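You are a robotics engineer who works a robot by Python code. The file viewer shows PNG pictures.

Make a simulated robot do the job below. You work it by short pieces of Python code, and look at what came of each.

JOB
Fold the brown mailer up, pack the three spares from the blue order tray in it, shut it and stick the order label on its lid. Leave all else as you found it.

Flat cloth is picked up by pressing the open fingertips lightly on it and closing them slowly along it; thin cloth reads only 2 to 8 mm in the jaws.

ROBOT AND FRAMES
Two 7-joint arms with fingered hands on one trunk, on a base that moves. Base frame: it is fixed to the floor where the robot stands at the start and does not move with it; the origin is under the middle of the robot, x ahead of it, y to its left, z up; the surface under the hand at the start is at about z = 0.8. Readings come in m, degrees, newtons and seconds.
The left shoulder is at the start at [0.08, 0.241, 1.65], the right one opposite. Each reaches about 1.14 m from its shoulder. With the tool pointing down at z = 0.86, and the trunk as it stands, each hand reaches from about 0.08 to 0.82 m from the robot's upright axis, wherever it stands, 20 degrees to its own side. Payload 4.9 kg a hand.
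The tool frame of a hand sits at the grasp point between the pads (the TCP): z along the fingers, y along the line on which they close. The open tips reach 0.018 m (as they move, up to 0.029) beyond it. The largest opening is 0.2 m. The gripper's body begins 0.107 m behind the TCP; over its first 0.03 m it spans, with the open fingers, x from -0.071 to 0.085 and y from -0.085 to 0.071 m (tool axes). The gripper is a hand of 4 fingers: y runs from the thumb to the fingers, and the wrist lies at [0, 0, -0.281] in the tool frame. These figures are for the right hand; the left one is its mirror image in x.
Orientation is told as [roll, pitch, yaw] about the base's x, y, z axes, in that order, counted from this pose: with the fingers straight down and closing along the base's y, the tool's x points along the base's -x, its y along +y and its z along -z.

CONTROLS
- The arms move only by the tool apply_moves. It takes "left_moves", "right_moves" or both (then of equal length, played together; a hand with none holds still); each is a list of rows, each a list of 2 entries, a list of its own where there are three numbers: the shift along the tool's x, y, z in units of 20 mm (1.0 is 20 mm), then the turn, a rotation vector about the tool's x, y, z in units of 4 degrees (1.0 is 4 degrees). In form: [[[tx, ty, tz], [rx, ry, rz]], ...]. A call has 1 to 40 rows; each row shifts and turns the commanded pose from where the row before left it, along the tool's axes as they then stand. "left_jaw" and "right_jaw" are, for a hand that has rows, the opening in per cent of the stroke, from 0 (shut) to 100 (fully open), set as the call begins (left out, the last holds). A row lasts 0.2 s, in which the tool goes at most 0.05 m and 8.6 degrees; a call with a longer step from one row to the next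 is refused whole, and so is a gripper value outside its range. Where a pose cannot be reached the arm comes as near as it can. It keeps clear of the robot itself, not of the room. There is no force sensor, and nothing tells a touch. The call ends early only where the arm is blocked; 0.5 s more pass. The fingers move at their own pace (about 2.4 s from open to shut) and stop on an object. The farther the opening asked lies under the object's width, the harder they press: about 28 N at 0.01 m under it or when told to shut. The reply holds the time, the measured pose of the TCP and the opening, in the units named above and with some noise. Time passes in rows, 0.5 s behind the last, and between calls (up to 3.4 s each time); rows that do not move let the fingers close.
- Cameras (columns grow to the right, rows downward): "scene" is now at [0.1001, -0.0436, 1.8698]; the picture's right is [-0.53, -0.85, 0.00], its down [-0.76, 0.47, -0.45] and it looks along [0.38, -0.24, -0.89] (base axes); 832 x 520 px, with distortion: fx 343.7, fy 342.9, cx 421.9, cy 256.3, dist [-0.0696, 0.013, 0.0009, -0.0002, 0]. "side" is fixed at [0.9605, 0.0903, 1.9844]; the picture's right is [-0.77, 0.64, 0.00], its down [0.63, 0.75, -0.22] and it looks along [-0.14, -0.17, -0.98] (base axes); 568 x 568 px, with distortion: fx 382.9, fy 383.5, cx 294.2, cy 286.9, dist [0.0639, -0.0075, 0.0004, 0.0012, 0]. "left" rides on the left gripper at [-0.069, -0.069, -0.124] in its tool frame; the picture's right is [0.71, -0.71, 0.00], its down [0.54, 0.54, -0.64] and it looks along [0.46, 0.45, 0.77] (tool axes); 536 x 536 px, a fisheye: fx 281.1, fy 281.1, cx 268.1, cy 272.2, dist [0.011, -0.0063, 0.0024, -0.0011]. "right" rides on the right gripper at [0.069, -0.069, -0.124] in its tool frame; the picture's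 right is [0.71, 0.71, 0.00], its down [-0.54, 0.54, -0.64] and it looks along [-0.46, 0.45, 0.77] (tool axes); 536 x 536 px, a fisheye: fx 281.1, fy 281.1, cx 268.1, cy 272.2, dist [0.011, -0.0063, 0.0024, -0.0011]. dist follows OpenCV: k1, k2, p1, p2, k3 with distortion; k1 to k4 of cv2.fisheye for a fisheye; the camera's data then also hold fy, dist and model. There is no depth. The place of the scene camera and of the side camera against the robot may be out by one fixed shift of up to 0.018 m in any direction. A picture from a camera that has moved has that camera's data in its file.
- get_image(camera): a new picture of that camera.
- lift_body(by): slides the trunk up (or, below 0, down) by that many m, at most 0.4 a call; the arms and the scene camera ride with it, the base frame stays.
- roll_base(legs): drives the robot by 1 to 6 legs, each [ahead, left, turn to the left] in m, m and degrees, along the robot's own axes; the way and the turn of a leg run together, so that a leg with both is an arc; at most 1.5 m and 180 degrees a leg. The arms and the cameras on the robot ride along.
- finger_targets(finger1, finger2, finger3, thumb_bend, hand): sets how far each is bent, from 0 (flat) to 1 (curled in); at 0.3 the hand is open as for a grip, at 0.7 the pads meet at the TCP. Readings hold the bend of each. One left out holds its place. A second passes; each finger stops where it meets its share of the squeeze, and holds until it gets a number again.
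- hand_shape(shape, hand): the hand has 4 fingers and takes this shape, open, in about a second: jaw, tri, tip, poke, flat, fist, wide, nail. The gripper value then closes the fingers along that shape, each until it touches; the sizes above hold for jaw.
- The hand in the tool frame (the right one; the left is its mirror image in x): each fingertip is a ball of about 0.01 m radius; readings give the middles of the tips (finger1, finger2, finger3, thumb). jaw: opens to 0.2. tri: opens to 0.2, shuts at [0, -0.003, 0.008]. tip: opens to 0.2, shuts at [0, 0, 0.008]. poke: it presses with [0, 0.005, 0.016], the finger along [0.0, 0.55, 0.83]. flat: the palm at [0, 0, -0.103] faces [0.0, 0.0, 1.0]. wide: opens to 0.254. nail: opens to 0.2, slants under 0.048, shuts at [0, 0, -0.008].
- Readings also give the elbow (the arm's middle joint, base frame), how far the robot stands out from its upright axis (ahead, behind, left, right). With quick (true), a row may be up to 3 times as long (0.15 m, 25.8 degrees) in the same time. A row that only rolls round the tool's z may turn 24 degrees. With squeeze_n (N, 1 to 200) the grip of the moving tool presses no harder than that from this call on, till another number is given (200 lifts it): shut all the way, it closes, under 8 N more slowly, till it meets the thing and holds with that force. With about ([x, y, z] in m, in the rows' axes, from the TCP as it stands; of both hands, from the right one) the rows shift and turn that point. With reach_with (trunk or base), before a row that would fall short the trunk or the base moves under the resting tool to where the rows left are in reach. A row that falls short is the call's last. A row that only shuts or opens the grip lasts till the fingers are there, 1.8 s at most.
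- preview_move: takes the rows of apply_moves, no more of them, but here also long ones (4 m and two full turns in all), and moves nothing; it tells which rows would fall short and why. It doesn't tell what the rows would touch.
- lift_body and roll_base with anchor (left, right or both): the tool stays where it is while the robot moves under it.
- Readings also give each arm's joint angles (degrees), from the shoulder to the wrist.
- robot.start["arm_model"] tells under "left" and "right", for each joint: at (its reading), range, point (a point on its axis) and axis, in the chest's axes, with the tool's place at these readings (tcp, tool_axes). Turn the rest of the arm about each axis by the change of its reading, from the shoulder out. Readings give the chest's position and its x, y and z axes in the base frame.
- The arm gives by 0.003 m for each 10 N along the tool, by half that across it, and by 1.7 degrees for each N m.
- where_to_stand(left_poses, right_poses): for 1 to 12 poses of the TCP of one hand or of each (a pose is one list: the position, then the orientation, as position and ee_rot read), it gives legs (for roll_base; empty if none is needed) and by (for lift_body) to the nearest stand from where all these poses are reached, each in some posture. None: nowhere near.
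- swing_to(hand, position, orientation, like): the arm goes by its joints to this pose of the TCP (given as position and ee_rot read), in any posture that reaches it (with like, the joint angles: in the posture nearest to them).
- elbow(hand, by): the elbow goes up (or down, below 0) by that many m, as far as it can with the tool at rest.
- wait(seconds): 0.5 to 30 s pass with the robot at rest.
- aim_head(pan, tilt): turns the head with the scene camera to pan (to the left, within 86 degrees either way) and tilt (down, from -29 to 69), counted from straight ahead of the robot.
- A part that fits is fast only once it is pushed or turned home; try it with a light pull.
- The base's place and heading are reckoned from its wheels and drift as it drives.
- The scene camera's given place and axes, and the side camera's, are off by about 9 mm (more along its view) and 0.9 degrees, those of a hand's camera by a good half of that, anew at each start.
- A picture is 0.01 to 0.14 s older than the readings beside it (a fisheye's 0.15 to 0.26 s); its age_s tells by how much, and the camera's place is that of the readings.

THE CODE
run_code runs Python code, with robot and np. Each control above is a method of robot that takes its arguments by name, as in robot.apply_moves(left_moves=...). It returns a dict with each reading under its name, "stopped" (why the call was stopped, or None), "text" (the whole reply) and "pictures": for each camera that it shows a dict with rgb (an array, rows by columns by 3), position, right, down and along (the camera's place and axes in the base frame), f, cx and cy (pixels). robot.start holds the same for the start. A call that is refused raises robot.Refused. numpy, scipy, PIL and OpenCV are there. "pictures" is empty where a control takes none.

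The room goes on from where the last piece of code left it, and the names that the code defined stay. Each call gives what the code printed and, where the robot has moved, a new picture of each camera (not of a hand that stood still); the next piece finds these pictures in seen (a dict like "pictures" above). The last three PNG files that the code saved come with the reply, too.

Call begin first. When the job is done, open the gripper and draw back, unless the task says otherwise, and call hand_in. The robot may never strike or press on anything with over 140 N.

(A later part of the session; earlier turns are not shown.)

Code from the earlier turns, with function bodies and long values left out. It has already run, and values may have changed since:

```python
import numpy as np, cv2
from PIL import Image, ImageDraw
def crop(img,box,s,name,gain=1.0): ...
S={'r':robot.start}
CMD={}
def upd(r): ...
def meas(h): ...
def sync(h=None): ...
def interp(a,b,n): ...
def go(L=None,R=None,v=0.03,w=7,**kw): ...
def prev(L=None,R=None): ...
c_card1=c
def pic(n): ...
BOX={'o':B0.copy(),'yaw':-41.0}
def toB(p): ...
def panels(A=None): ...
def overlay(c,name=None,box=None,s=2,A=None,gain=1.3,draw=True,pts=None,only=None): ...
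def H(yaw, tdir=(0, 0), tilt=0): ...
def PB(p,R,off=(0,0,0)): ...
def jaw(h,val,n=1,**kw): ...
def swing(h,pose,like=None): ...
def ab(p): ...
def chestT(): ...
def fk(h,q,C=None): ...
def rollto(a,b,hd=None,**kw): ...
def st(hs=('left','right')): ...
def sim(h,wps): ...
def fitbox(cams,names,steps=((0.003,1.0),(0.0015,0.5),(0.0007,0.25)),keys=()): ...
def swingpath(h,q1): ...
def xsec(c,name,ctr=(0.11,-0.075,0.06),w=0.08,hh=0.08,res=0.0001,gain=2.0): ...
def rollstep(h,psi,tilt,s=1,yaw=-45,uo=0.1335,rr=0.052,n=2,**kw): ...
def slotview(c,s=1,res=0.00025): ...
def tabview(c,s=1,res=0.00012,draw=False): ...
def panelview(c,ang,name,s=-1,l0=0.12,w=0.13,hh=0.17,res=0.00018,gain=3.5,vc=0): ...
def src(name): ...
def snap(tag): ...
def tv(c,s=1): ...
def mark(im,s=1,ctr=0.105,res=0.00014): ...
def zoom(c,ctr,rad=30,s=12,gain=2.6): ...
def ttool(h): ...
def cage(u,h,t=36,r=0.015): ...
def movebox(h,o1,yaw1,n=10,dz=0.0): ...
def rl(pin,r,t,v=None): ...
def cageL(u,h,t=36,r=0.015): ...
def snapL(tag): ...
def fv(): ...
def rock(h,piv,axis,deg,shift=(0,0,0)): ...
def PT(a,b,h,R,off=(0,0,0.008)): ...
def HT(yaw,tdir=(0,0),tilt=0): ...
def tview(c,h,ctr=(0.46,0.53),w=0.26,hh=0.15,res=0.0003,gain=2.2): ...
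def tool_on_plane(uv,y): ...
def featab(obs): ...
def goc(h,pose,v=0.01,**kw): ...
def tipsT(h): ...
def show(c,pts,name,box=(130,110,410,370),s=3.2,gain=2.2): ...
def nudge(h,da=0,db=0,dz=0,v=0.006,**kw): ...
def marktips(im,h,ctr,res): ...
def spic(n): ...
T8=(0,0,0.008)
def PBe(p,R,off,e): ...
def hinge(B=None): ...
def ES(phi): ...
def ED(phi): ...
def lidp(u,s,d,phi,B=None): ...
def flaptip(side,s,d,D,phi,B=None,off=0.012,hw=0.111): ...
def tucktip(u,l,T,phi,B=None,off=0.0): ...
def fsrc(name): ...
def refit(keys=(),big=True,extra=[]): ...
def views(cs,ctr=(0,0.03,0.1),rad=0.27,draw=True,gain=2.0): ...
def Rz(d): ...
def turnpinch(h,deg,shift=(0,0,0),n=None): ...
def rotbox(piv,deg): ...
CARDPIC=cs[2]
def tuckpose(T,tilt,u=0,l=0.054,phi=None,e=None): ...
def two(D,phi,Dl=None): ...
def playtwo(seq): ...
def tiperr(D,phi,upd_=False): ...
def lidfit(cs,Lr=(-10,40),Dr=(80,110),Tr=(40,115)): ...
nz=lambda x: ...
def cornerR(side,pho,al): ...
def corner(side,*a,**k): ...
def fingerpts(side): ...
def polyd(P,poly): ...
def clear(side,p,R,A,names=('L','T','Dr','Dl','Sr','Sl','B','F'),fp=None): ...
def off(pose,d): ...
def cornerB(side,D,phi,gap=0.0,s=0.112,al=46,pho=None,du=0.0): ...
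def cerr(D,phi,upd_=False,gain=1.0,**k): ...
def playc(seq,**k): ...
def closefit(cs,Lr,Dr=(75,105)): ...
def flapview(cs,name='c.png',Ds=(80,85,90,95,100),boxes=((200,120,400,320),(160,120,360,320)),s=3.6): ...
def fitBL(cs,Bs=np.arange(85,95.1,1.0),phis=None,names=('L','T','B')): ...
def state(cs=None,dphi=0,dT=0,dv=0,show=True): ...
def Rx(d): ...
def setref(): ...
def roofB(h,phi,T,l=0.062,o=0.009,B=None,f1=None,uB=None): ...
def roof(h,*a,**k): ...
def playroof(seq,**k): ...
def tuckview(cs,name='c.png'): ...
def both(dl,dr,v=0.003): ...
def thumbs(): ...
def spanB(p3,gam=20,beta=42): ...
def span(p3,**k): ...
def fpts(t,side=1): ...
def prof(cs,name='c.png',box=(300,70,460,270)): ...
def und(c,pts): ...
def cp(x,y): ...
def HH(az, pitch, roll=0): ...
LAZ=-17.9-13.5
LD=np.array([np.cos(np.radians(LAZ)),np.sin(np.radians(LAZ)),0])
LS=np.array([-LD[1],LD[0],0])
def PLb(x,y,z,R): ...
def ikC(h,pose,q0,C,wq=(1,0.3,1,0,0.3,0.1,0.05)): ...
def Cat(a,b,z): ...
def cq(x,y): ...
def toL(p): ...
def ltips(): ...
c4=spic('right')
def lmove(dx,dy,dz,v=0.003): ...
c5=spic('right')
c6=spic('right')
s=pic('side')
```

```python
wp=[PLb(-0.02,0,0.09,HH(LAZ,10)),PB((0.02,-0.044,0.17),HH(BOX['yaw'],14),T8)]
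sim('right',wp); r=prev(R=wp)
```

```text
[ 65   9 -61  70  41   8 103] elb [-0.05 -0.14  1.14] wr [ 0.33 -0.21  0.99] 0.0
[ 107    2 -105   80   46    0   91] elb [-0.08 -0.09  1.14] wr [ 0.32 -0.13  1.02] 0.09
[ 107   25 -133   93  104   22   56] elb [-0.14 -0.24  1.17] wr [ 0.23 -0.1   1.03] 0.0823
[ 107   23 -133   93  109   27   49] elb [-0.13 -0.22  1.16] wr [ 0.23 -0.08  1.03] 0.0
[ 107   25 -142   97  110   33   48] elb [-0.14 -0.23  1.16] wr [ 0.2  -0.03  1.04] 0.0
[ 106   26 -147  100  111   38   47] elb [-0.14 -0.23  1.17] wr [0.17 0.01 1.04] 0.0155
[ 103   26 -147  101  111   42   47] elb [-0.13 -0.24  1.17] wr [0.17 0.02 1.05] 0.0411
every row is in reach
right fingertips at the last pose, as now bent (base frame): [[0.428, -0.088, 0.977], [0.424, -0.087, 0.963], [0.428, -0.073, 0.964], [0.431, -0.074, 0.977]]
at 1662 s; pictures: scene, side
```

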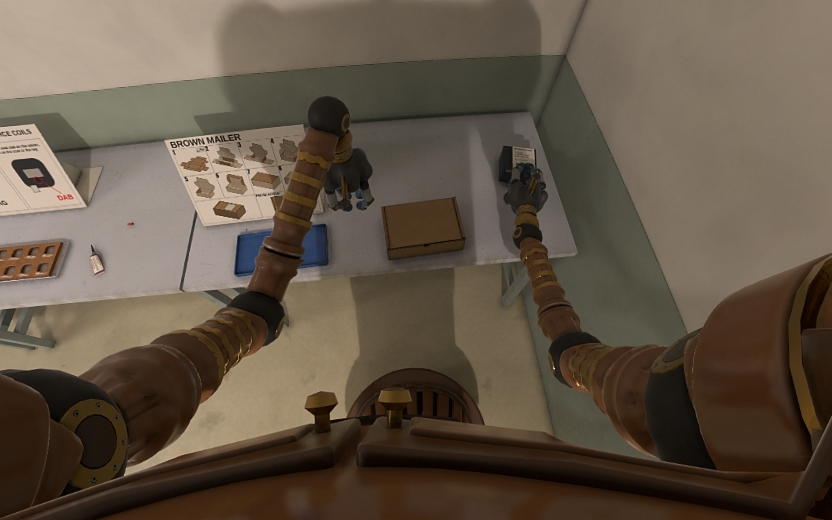

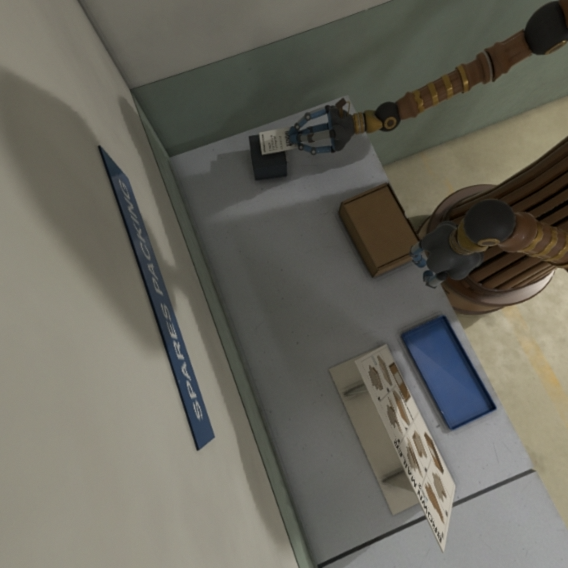

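```python
def qe(): r=S['r']; print(np.round(r['right_joint angles']).astype(int),np.round(ab(np.array(r['right_elbow'])),3),r['right_width'],r['stopped'])
go(R=[PLb(-0.02,0,0.09,HH(LAZ,14))],v=0.012,w=2); qe()
tgt=PB((0.02,-0.044,0.17),HH(BOX['yaw'],18),T8)
for po in interp(CMD['right'],tgt,4):
    go(R=[po],v=0.015,w=2); qe()
    if ab(np.array(S['r']['right_elbow']))[1]<-0.3: break
st()
```

```text
[ 26   2 -12  80  22  -7 113] [-0.059 -0.093  1.139] 0.0031 None
[ 24  -6 -15  88  13  -8 120] [-0.11  -0.061  1.137] 0.0032 None
[ 26 -13 -20  95   9  -9 121] [-0.165 -0.033  1.14 ] 0.0032 None
NOTE ["stopped in row 7 (right hand): the arm was blocked (arm near the robot's body); the commanded pose is now the measured one"]
STOPPED stopped in row 7 (right hand): the arm was blocked (arm near the robot's body); the commanded pose is now the measured one
L tcpB [-0.1879  0.0029  0.2498] err [0.7 0.2 0.4] [-0.1 -0.1  0. ] w 0.0239 q [  18   24  -40   98   17 -115  -14] elb ab [0.11 0.44 1.19]
   tips [[-173, -13, 242], [-173, 18, 242], [-203, 18, 241], [-204, -13, 242]] [0.65, 0.65, 0.65, 0.65]
R tcpB [ 0.1165 -0.0034  0.1709] err [13.2  9.4 -0.6] [ 0.2 -0.2 -0.7] w 0.0031 q [ 18 -17 -20  99 -11 -10 140] elb ab [-0.2  -0.03  1.14]
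   tips [[125, 6, 175], [125, 1, 162], [109, 3, 161], [110, 6, 175]] [0.7, 0.7, 0.7, 0.69]
Traceback (most recent call last):
  File "code283", line 6, in <module>
    go(R=[po],v=0.015,w=2); qe()
    ~~^^^^^^^^^^^^^^^^^^^^
RuntimeError: stopped
at 1670 s; pictures: scene, right, side
```

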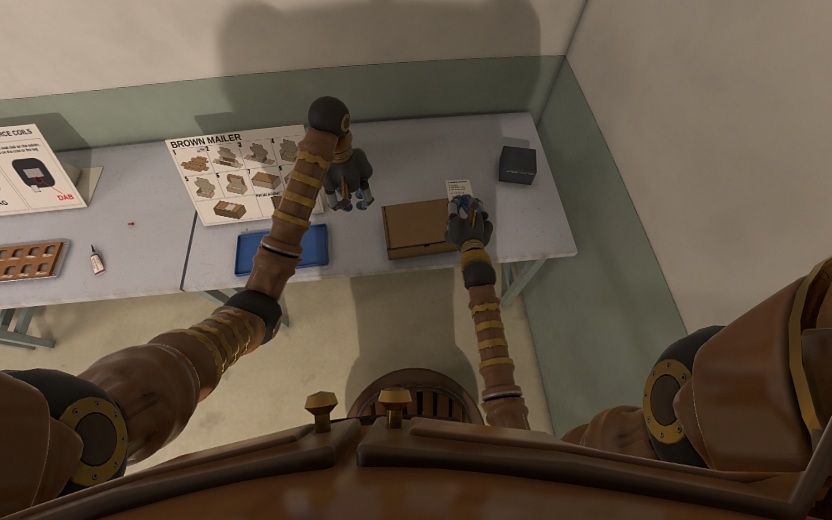

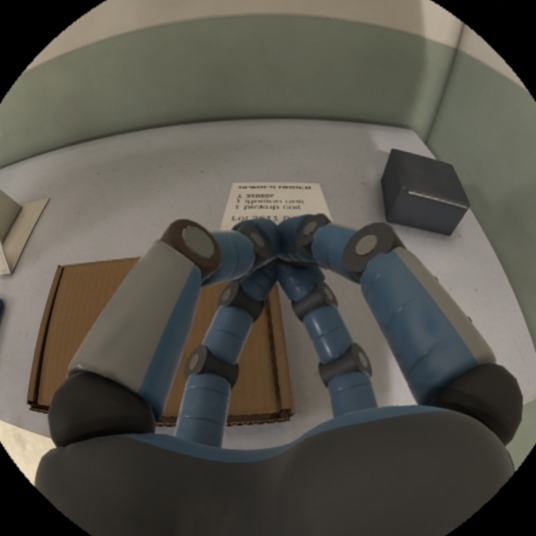

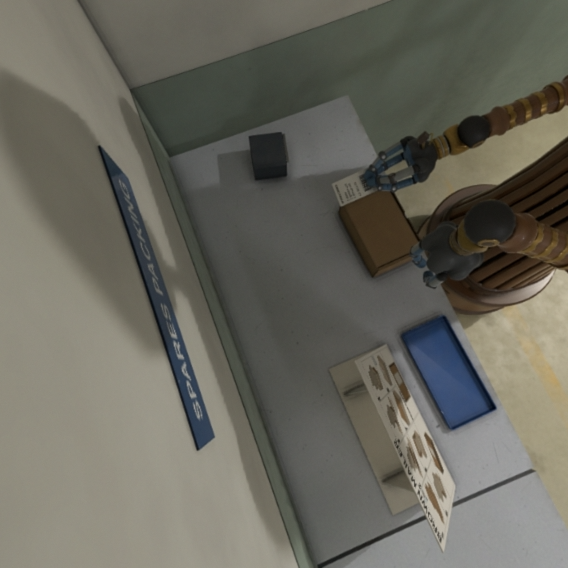

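```python
sync('right')
go(R=[off(CMD['right'],(0.03,0.01,0))],v=0.012); qe()
rollto(-0.19,0.29,anchor='both'); qe(); st()
```

```text
[ 10 -15 -11  98  -4 -10 136] [-0.189 -0.05   1.142] 0.0031 None
base None [-0.0858, 0.3344, -20.0] [-0.18442685  0.29184197]
[-29 -16  33  96  30 -10 113] [-0.185 -0.015  1.146] 0.0029 None
L tcpB [-0.1855  0.0021  0.2496] err [0. 0. 0.] [0. 0. 0.] w 0.0239 q [   4   30  -39   90   20 -112   -2] elb ab [0.15 0.51 1.21]
   tips [[-170, -14, 242], [-170, 17, 242], [-200, 17, 241], [-201, -14, 242]] [0.65, 0.65, 0.65, 0.65]
R tcpB [0.1487 0.0076 0.1727] err [0. 0. 0.] [0. 0. 0.] w 0.0029 q [-29 -16  33  96  30 -10 113] elb ab [-0.19 -0.02  1.15]
   tips [[157, 17, 176], [157, 12, 163], [141, 13, 163], [142, 17, 177]] [0.7, 0.7, 0.7, 0.69]
at 1674 s; pictures: scene, right, left, side
```

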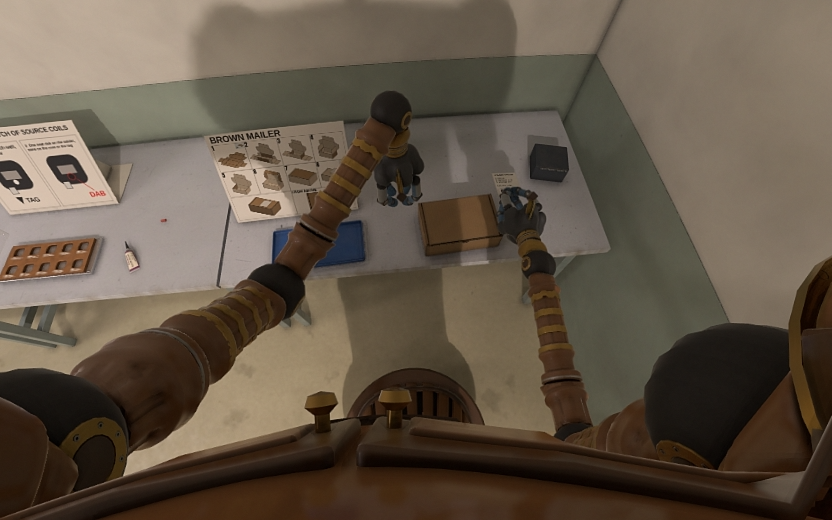

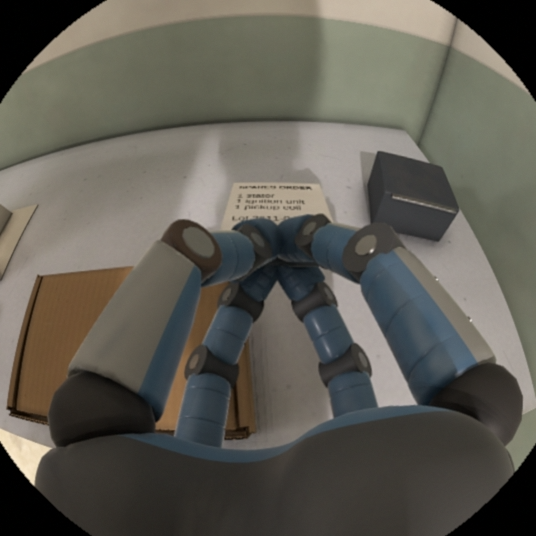

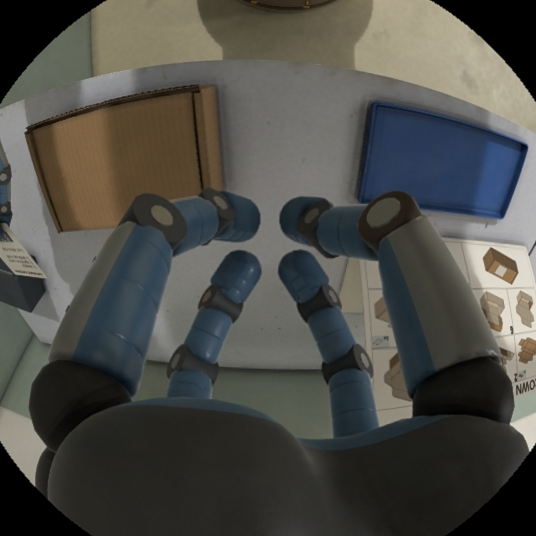

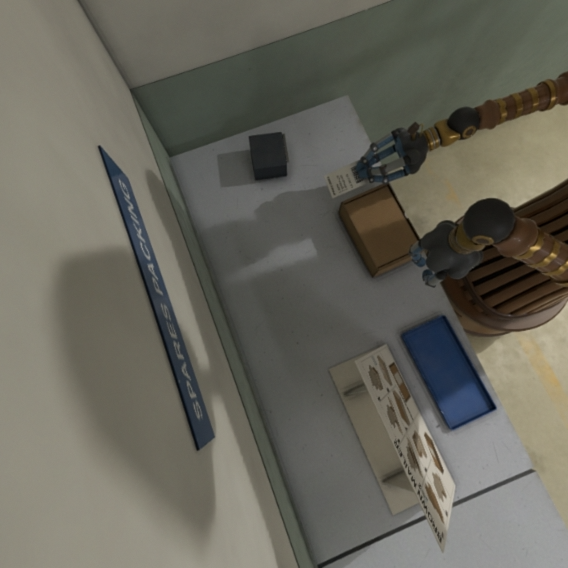

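```python
r=upd(robot.elbow(hand='right',by=0.035)); qe(); sync()
cs=[spic('scene'),pic('side'),pic('left'),pic('right')]
BOXk=dict(BOX)
fitbox([cs[0],cs[2],cs[3]],['base','F','Sr','Sl'])
views(cs,ctr=(0.02,0,0.08),rad=0.22,draw=True)
print(list(panels().keys()))
```

```text
[ 89 -24 -47  97  58 -41  49] [-0.08   0.201  1.164] 0.0029 None
score 856.6 moved [0.8 0.8 0. ] -0.25 ab [0.475  0.0758 0.8   ] -15.25 {}
['base', 'F', 'B', 'L', 'T', 'eFr', 'eBr', 'Sr', 'Ir', 'Dr', 'slotr1', 'slotr-1', 'eFl', 'eBl', 'Sl', 'Il', 'Dl', 'slotl1', 'slotl-1']
at 1681 s; pictures: scene, side, a.png, b.png
```

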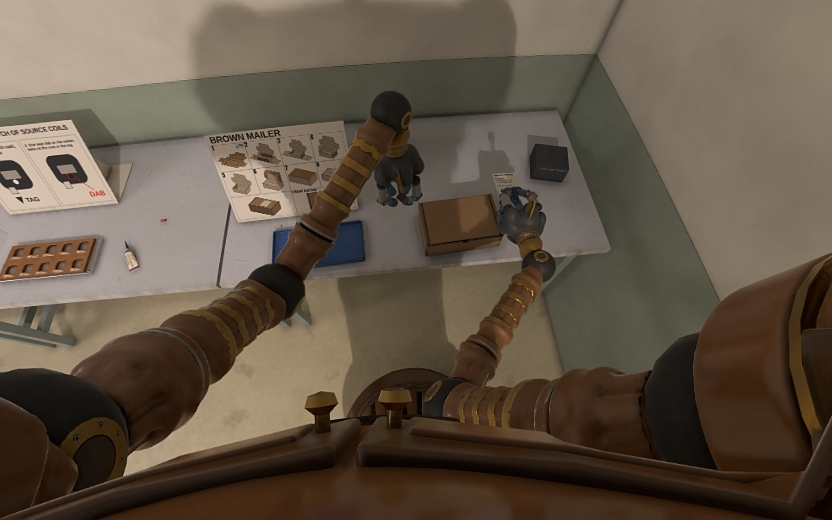

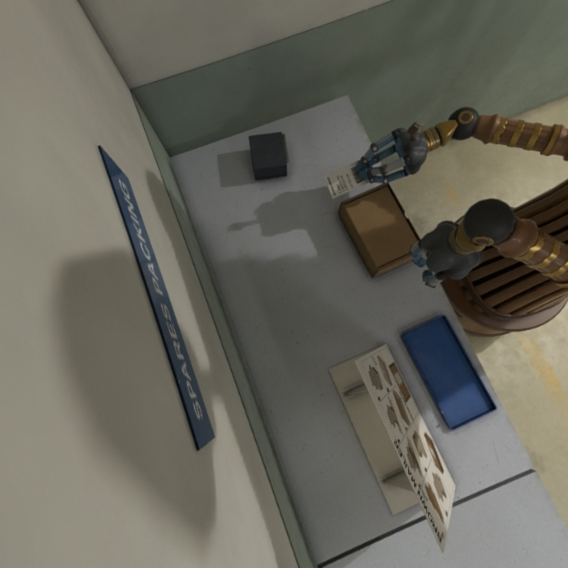

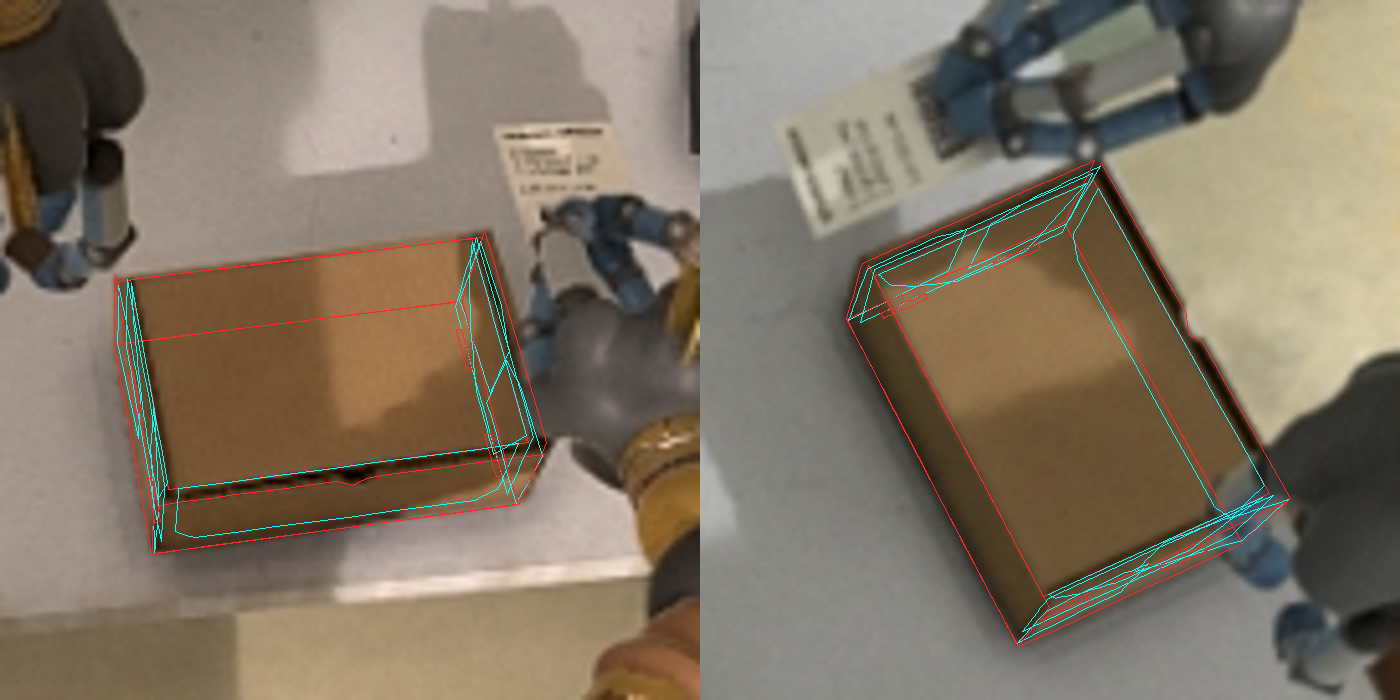

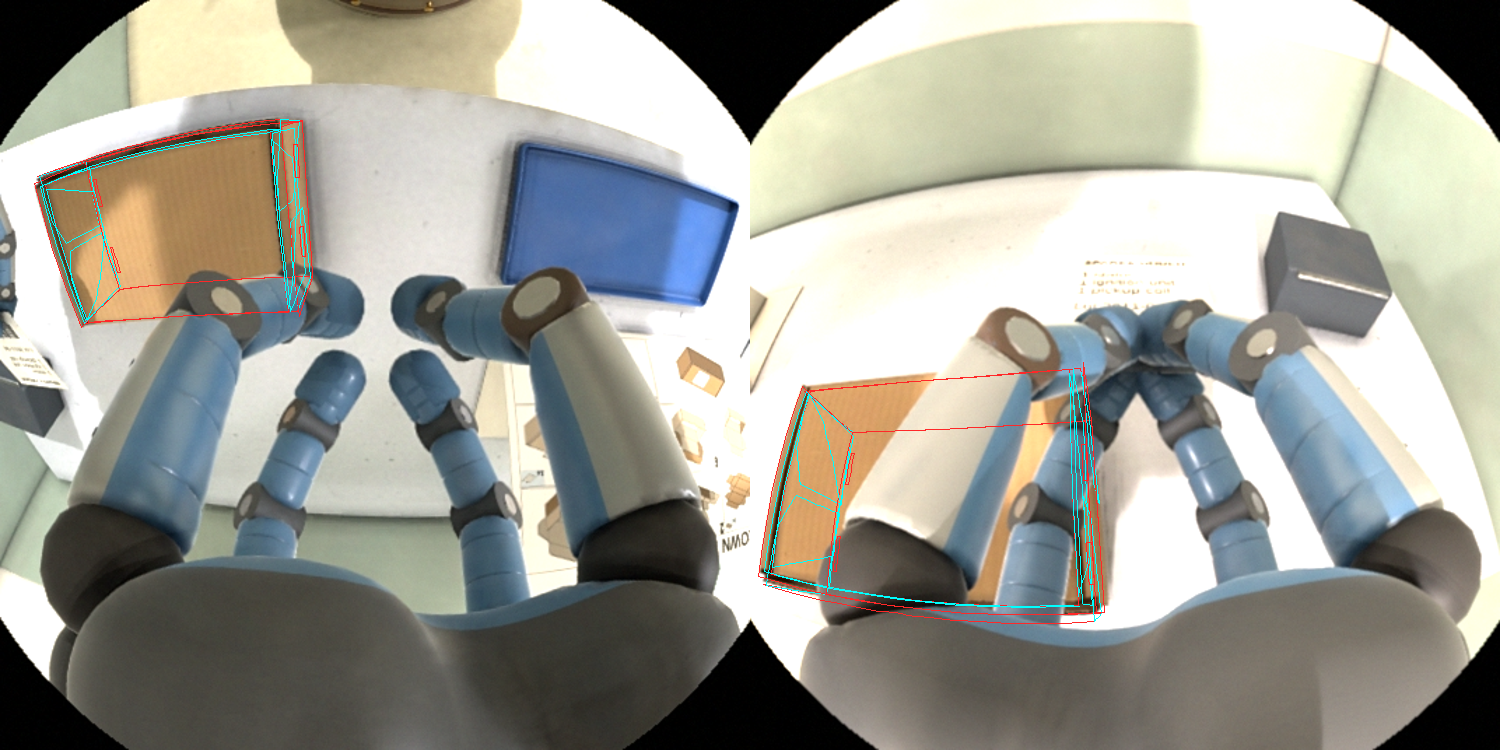

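```python
r=upd(robot.elbow(hand='right',by=-0.03)); qe(); print(r['text'][:300]); sync()
Cc=chestT()
for q0 in ([-10,0,-20,95,0,-10,120],[-40,-10,10,95,0,-10,120],[-60,-15,30,95,0,-10,120],[10,10,-40,95,40,-10,100]):
    for po in (CMD['right'],PB((0.02,-0.044,0.115),HH(BOX['yaw'],20),T8)):
        q,e=ikC('right',po,q0,Cc,wq=(1,0.3,1,0,0.05,0.05,0.0)); print(np.round(q).astype(int),round(e,1),np.round(ab(fk('right',q,Cc)[2][3]),3))
```

```text
[ 35 -13 -15  96  57 -23  70] [-0.16   0.093  1.142] 0.0029 None
t: 1683.5
left_position: [0.5233, 0.1056, 1.0501]
left_ee_rot: [0.4, -0.2, -150.0]
left_width: 0.0239
left_shape: jaw
left_bend: [0.65, 0.65, 0.65, 0.65]
left_fingertips: [[-0.0219, -0.0004, 0.0081], [0.0, 0.0214, 0.0082], [0.0212, 0.0002, 0.0084], [0.0, -0.0224, 0.0076]]
left_joint angles: [4.3, 29
[  9 -12   5  96  53 -18  80] 0.0 [-0.169  0.054  1.139]
[  1 -20  -1  97  33  -8 100] 0.0 [-0.231  0.055  1.15 ]
[-26 -15  31  96  36 -11 105] 0.0 [-0.181 -0.004  1.143]
[-23 -21  13  97 -29  -8 170] 0.0 [-0.228 -0.004  1.152]
[-52 -21  46  96 -19  -9 170] 0.0 [-0.181 -0.076  1.158]
[-23 -21  13  97 -29  -8 170] 0.1 [-0.227 -0.004  1.152]
[ 31 -12 -12  96  57 -22  71] 0.0 [-0.158  0.084  1.139]
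[ 24 -21 -15  97  58 -14  68] 0.0 [-0.224  0.111  1.153]
at 1683 s; pictures: scene, side
```

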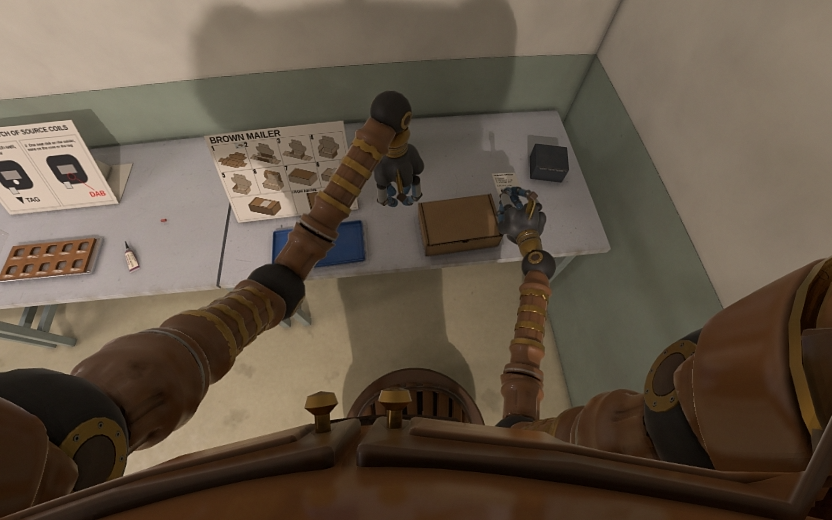

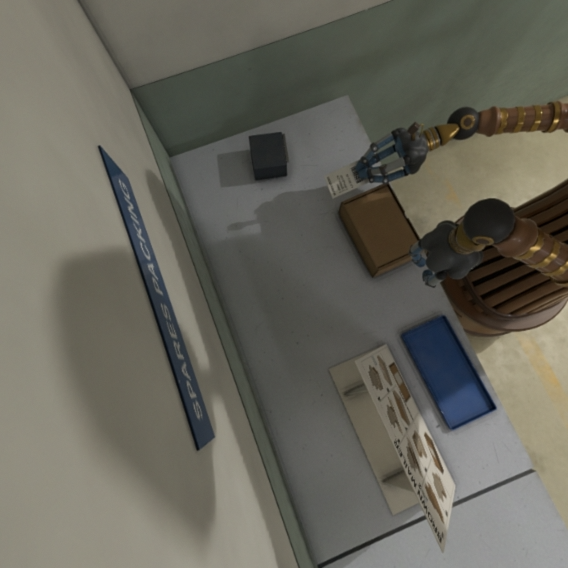

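```python
def clr():
    r=S['r']; e=np.array(r['right_elbow']); x,y,h=r['robot x, y, heading']; return round(float(np.hypot(e[0]-x,e[1]-y)),3)
qn=np.array(S['r']['right_joint angles']); Cc=chestT()
po=PB((0.10,-0.03,0.19),HH(BOX['yaw'],22),T8)
for q0 in ([-20,-15,10,98,0,-15,130],[-35,-15,20,98,0,-15,130],[-10,0,-10,98,0,-15,130]):
    q,e=ikC('right',po,q0,Cc,wq=(2,0.3,0.3,0,0.0,0.0,0.0)); el=fk('right',q,Cc)[2][3]
    print(np.round(q).astype(int),round(e,1),np.round(ab(el),3))
    out=[]
    for s in np.linspace(0,1,6):
        p,R,pts=fk('right',qn+(q-qn)*s,Cc); out.append(np.round(toB(p+R@np.array([0,0,0.11])),3).tolist())
    print('   far edge',out)
print(clr())
```

```text
[-20 -21  23 107  25 -21 117] 0.0 [-0.228 -0.005  1.153]
   far edge [[0.156, 0.108, 0.143], [0.132, 0.094, 0.132], [0.115, 0.08, 0.126], [0.106, 0.069, 0.127], [0.102, 0.063, 0.135], [0.1, 0.065, 0.152]]
[-35 -23  31 107  12 -19 135] 0.0 [-0.228 -0.049  1.16 ]
   far edge [[0.156, 0.108, 0.143], [0.124, 0.087, 0.12], [0.106, 0.066, 0.107], [0.1, 0.053, 0.106], [0.1, 0.052, 0.12], [0.1, 0.065, 0.152]]
[-10 -19  16 107  31 -23 107] 0.0 [-0.225  0.022  1.149]
   far edge [[0.156, 0.108, 0.143], [0.135, 0.097, 0.138], [0.12, 0.085, 0.135], [0.109, 0.076, 0.136], [0.103, 0.068, 0.141], [0.1, 0.065, 0.152]]
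0.201
at 1683 s; pictures: none, as the robot has not moved
```

```python
po=PB((0.12,-0.03,0.23),HH(BOX['yaw'],22),T8)
q,e=ikC('right',po,[-22,-15,10,98,0,-15,130],Cc,wq=(2,0.3,0.3,0,0.0,0.0,0.0)); print(np.round(q),e)
print([np.round(toB((lambda f:f[0]+f[1]@np.array([0,0,0.11]))(fk('right',qn+(q-qn)*s,Cc))),3).tolist() for s in np.linspace(0,1,6)])
swing('right',po,like=q); qe(); print(clr())
tgt=PB((0.02,-0.044,0.16),HH(BOX['yaw'],20),T8)
for p_ in interp(CMD['right'],tgt,3):
    go(R=[p_],v=0.012,w=2); qe(); print(clr())
    if clr()<0.22: break
st(('right',))
```

```text
[-22. -21.  27. 112.  26. -27. 117.] 0.0003400730433884746
[[0.156, 0.108, 0.143], [0.134, 0.093, 0.141], [0.121, 0.079, 0.142], [0.116, 0.068, 0.15], [0.116, 0.063, 0.166], [0.12, 0.065, 0.192]]
[-20 -21  25 113  26 -26 116] [-0.236 -0.006  1.155] 0.0027 None
0.303
[-16 -22  18 111  21 -22 119] [-2.400e-01 -1.000e-03  1.155e+00] 0.0027 None
0.298
[-11 -22  11 108  16 -17 122] [-0.245  0.021  1.156] 0.0028 None
0.278
[ -4 -22   2 105  10 -13 125] [-0.245  0.039  1.154] 0.0028 None
0.26
R tcpB [ 0.0196 -0.0523  0.1627] err [-0.4 -0.8 -0. ] [-0.1 -0.1 -0. ] w 0.0028 q [ -4 -22   2 105  10 -13 125] elb ab [-0.25  0.04  1.15]
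   tips [[27, -42, 166], [27, -48, 153], [13, -47, 153], [12, -43, 167]] [0.7, 0.7, 0.7, 0.69]
at 1691 s; pictures: scene, right, side
```

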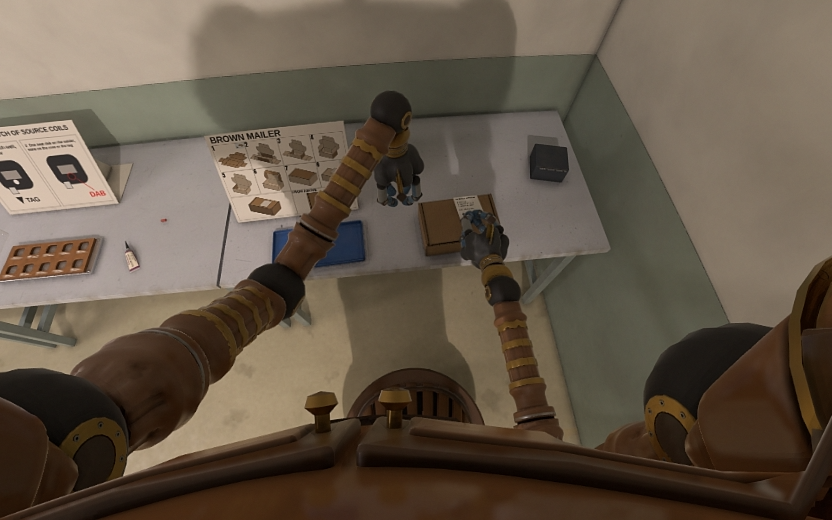

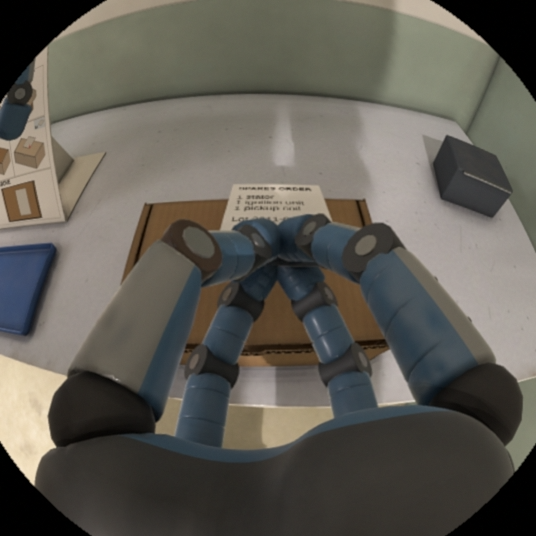

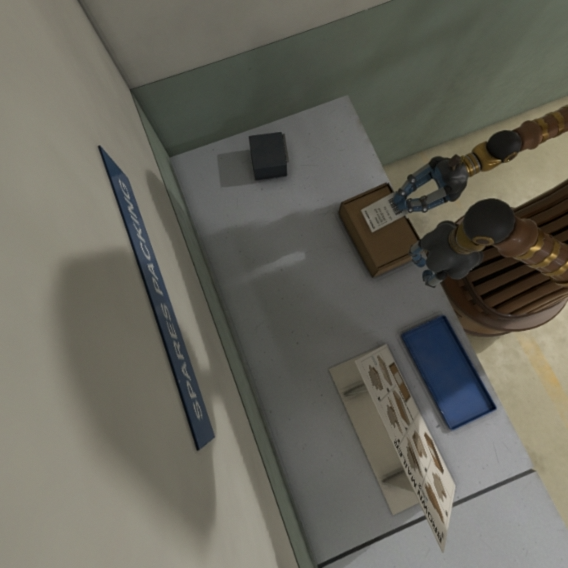

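```python
import os,glob
print(os.getcwd(),sorted(glob.glob('*.png')))
cams=[(k,np.round(ab(np.array(v['position'])),2).tolist(),v['rgb'].shape) for k,v in globals().items() if isinstance(v,dict) and 'rgb' in v and 'position' in v]
print(cams)
```

```text
/workdir/runs/start0 ['a.png', 'b.png', 'c.png', 'left_o.png', 'scene_o.png', 'side_o.png', 'v0.png', 'v1.png', 'v2.png']
[('c', [0.89, 0.38, 1.99], (568, 568, 3)), ('c_card1', [0.4, 0.63, 1.14], (536, 536, 3)), ('c_card2', [0.44, 0.63, 1.21], (536, 536, 3)), ('c_tray1', [0.47, 0.47, 1.14], (536, 536, 3)), ('cl', [0.49, 0.11, 1.28], (536, 536, 3)), ('cr', [0.36, -0.26, 1.19], (536, 536, 3)), ('cs_', [-0.15, 0.19, 1.81], (520, 832, 3)), ('cd', [0.89, 0.38, 1.99], (568, 568, 3)), ('c0', [0.35, -0.04, 0.97], (536, 536, 3)), ('c1', [0.49, -0.24, 1.06], (536, 536, 3)), ('c2', [0.49, -0.24, 0.99], (536, 536, 3)), ('cl0', [0.34, 0.07, 0.95], (536, 536, 3)), ('cr0', [0.3, -0.05, 0.98], (536, 536, 3)), ('cs0', [-0.16, 0.19, 1.81], (520, 832, 3)), ('sc_', [-0.15, 0.18, 1.8], (520, 832, 3)), ('c_tray2', [0.33, 0.47, 1.1], (536, 536, 3)), ('c_tray3', [0.42, 0.4, 0.98], (536, 536, 3)), ('sd', [0.89, 0.38, 1.99], (568, 568, 3)), ('t1', [0.36, 0.42, 1.09], (536, 536, 3)), ('t2', [0.36, 0.51, 1.04], (536, 536, 3)), ('t3', [0.36, 0.59, 1.04], (536, 536, 3)), ('cL', [0.48, 0.11, 1.15], (536, 536, 3)), ('cR', [0.44, -0.24, 1.09], (536, 536, 3)), ('CARDPIC', [0.51, 0.45, 1.08], (536, 536, 3)), ('cPress', [0.32, 0.23, 0.94], (536, 536, 3)), ('cA', [0.57, -0.27, 1.09], (536, 536, 3)), ('cB', [0.51, -0.19, 1.04], (536, 536, 3)), ('cC', [0.42, -0.28, 0.95], (536, 536, 3)), ('cS', [0.89, 0.38, 1.99], (568, 568, 3)), ('cH', [0.05, 0.15, 1.94], (520, 832, 3)), ('c3', [0.53, -0.25, 0.99], (536, 536, 3)), ('c4', [0.53, -0.25, 0.99], (536, 536, 3)),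 ('c5', [0.52, -0.25, 1.0], (536, 536, 3)), ('c6', [0.52, -0.25, 1.03], (536, 536, 3))]
at 1691 s; pictures: none, as the robot has not moved
```

```python
Image.fromarray(np.hstack([overlay(CARDPIC,None,s=1.5,gain=1.3,draw=False)[::-1,::-1],overlay(c_card1,None,s=1.5,gain=1.3,draw=False)[::-1,::-1]])).save('a.png')
```

```text
at 1691 s; pictures: a.png
```

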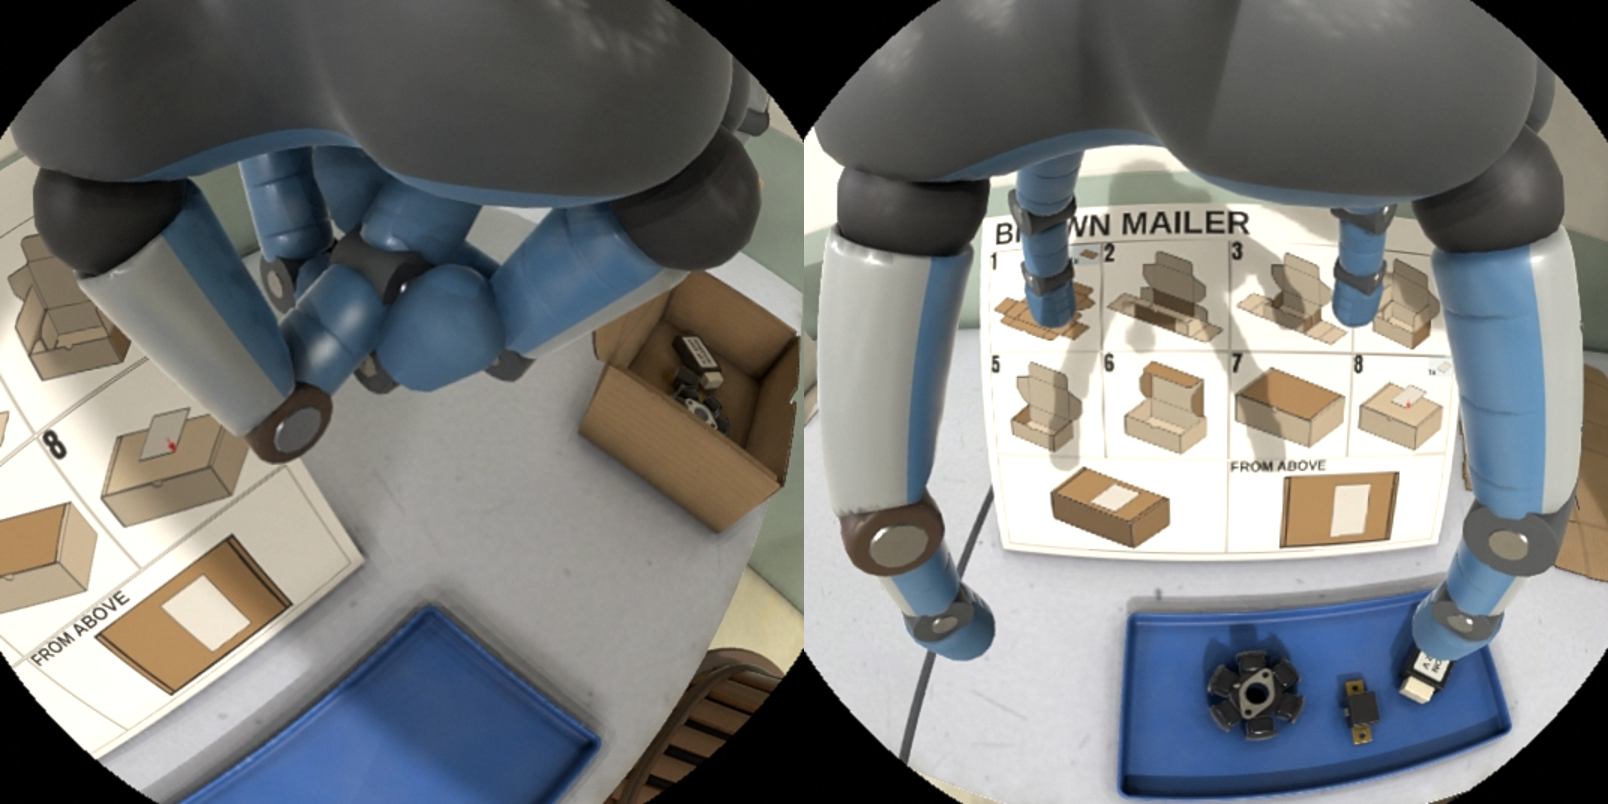

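```python
Cc=chestT(); ql=np.array(S['r']['left_joint angles'])
for yaw,td,tl in [(-135,(0,1),0),(-135,(0,1),10),(-135,(0,1),15),(-135,(1,0),20),(-135,(1,0),30),(-135,(1,0.4),20),(-135,(1,0.4),30)]:
    for h in (0.095,0.2):
        po=PB((0.02,0.05,h),H(yaw,td,tl),T8); q,e=ikC('left',po,ql,Cc); print(yaw,td,tl,h,np.round(q).astype(int),round(e,1),np.round(ab(fk('left',q,Cc)[2][3]),2))
```

```text
-135 (0, 1) 0 0.095 [-31  58 -40  11  36 -65  -1] 8.5 [0.22 0.29 1.38]
-135 (0, 1) 0 0.2 [-21  55 -44  40  34 -86   7] 0.0 [0.24 0.36 1.35]
-135 (0, 1) 10 0.095 [-25  49 -45  34  25 -70  11] 0.0 [0.21 0.34 1.31]
-135 (0, 1) 10 0.2 [-18  48 -46  55  24 -87  13] 0.0 [0.22 0.38 1.31]
-135 (0, 1) 15 0.095 [-23  46 -46  41  18 -70  15] 0.0 [0.2  0.36 1.29]
-135 (0, 1) 15 0.2 [-17  45 -47  59  18 -86  15] 0.0 [0.21 0.39 1.29]
-135 (1, 0) 20 0.095 [-14  44 -42  41  44 -65  -5] 0.0 [0.22 0.41 1.29]
-135 (1, 0) 20 0.2 [ -8  43 -42  60  41 -79   3] 0.0 [0.22 0.44 1.28]
-135 (1, 0) 30 0.095 [ -9  40 -41  46  51 -60 -12] 0.0 [0.2  0.44 1.26]
-135 (1, 0) 30 0.2 [ -4  39 -41  64  46 -73  -2] 0.0 [0.2  0.47 1.26]
-135 (1, 0.4) 20 0.095 [-12  39 -44  51  33 -64   2] 0.0 [0.19 0.43 1.26]
-135 (1, 0.4) 20 0.2 [ -8  40 -43  67  32 -78   7] 0.0 [0.2  0.45 1.26]
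-135 (1, 0.4) 30 0.095 [ -7  33 -43  58  34 -57  -3] 0.0 [0.16 0.46 1.23]
-135 (1, 0.4) 30 0.2 [ -3  33 -42  74  32 -70   3] 0.0 [0.17 0.48 1.23]
at 1691 s; pictures: none, as the robot has not moved
```

```python
wp=[PB((-0.19,0.03,0.24),H(-180,(0,1),10),T8),PB((-0.17,0.06,0.22),H(135,(1,0.5),20),T8),PB((-0.10,0.08,0.16),H(135,(1,0.2),35),T8)]
sim('left',wp); go(L=wp,v=0.02,w=6)
cl=spic('left'); cr=pic('right'); sd=pic('side'); sc_=pic('scene'); st()
def labmodel(dz=0.1005,rot=0):
    p,R=meas('right'); c=R@np.array([1,-1,0])/2**.5; e=R@np.array([1,1,0])/2**.5; z=R[:,2]; g=p+0.008*z
    return [g+z*a+e*b for a in (-0.013,dz) for b in (-0.038,0.038)]
lm=labmodel(); print(np.round([toB(x) for x in lm],4))
overlay(cl,'a.png',s=2,draw=False,pts=lm); overlay(cr,'b.png',box=(120,100,420,400),s=3.5,draw=False,pts=lm)
```

```text
[   6   30  -41   90   19 -111  -10] elb [0.16 0.52 1.21] wr [0.46 0.26 1.33] 0.0
[   9   31  -47   91   18 -108  -26] elb [0.16 0.53 1.21] wr [0.45 0.26 1.33] 0.0
[  13   31  -52   92   18 -104  -43] elb [0.16 0.55 1.22] wr [0.45 0.27 1.33] 0.0
[ 18  31 -55  93  23 -97 -61] elb [0.15 0.56 1.21] wr [0.45 0.3  1.31] 0.0
[ 21  31 -57  91  30 -90 -81] elb [0.15 0.58 1.21] wr [0.47 0.32 1.3 ] 0.0
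[ 21  32 -56  84  38 -80 -94] elb [0.15 0.58 1.22] wr [0.49 0.34 1.26] 0.0
[  17   32  -52   72   49  -67 -102] elb [0.16 0.56 1.22] wr [0.51 0.34 1.2 ] 0.0
[  17   32  -52   72   49  -67 -102] elb [0.16 0.56 1.22] wr [0.51 0.34 1.2 ] 0.0
L tcpB [-0.1067  0.0821  0.1656] err [-2.2  3.  -1. ] [0.1 0.1 0.3] w 0.0239 q [  17   31  -52   72   49  -67 -102] elb ab [0.16 0.56 1.22]
   tips [[-115, 68, 148], [-89, 68, 166], [-90, 97, 169], [-116, 99, 152]] [0.65, 0.65, 0.65, 0.65]
R tcpB [ 0.0196 -0.0521  0.1629] err [-0.4 -0.6  0.2] [-0.1 -0.1 -0. ] w 0.0028 q [ -5 -22   2 105  10 -13 125] elb ab [-0.25  0.04  1.15]
   tips [[27, -42, 166], [27, -48, 153], [13, -47, 153], [12, -43, 167]] [0.7, 0.7, 0.7, 0.69]
[[-0.0184 -0.0568  0.1646]
 [ 0.0576 -0.0568  0.1647]
 [-0.0182  0.0498  0.1256]
 [ 0.0578  0.0498  0.1257]]
at 1696 s; pictures: scene, left, side, a.png, b.png
```

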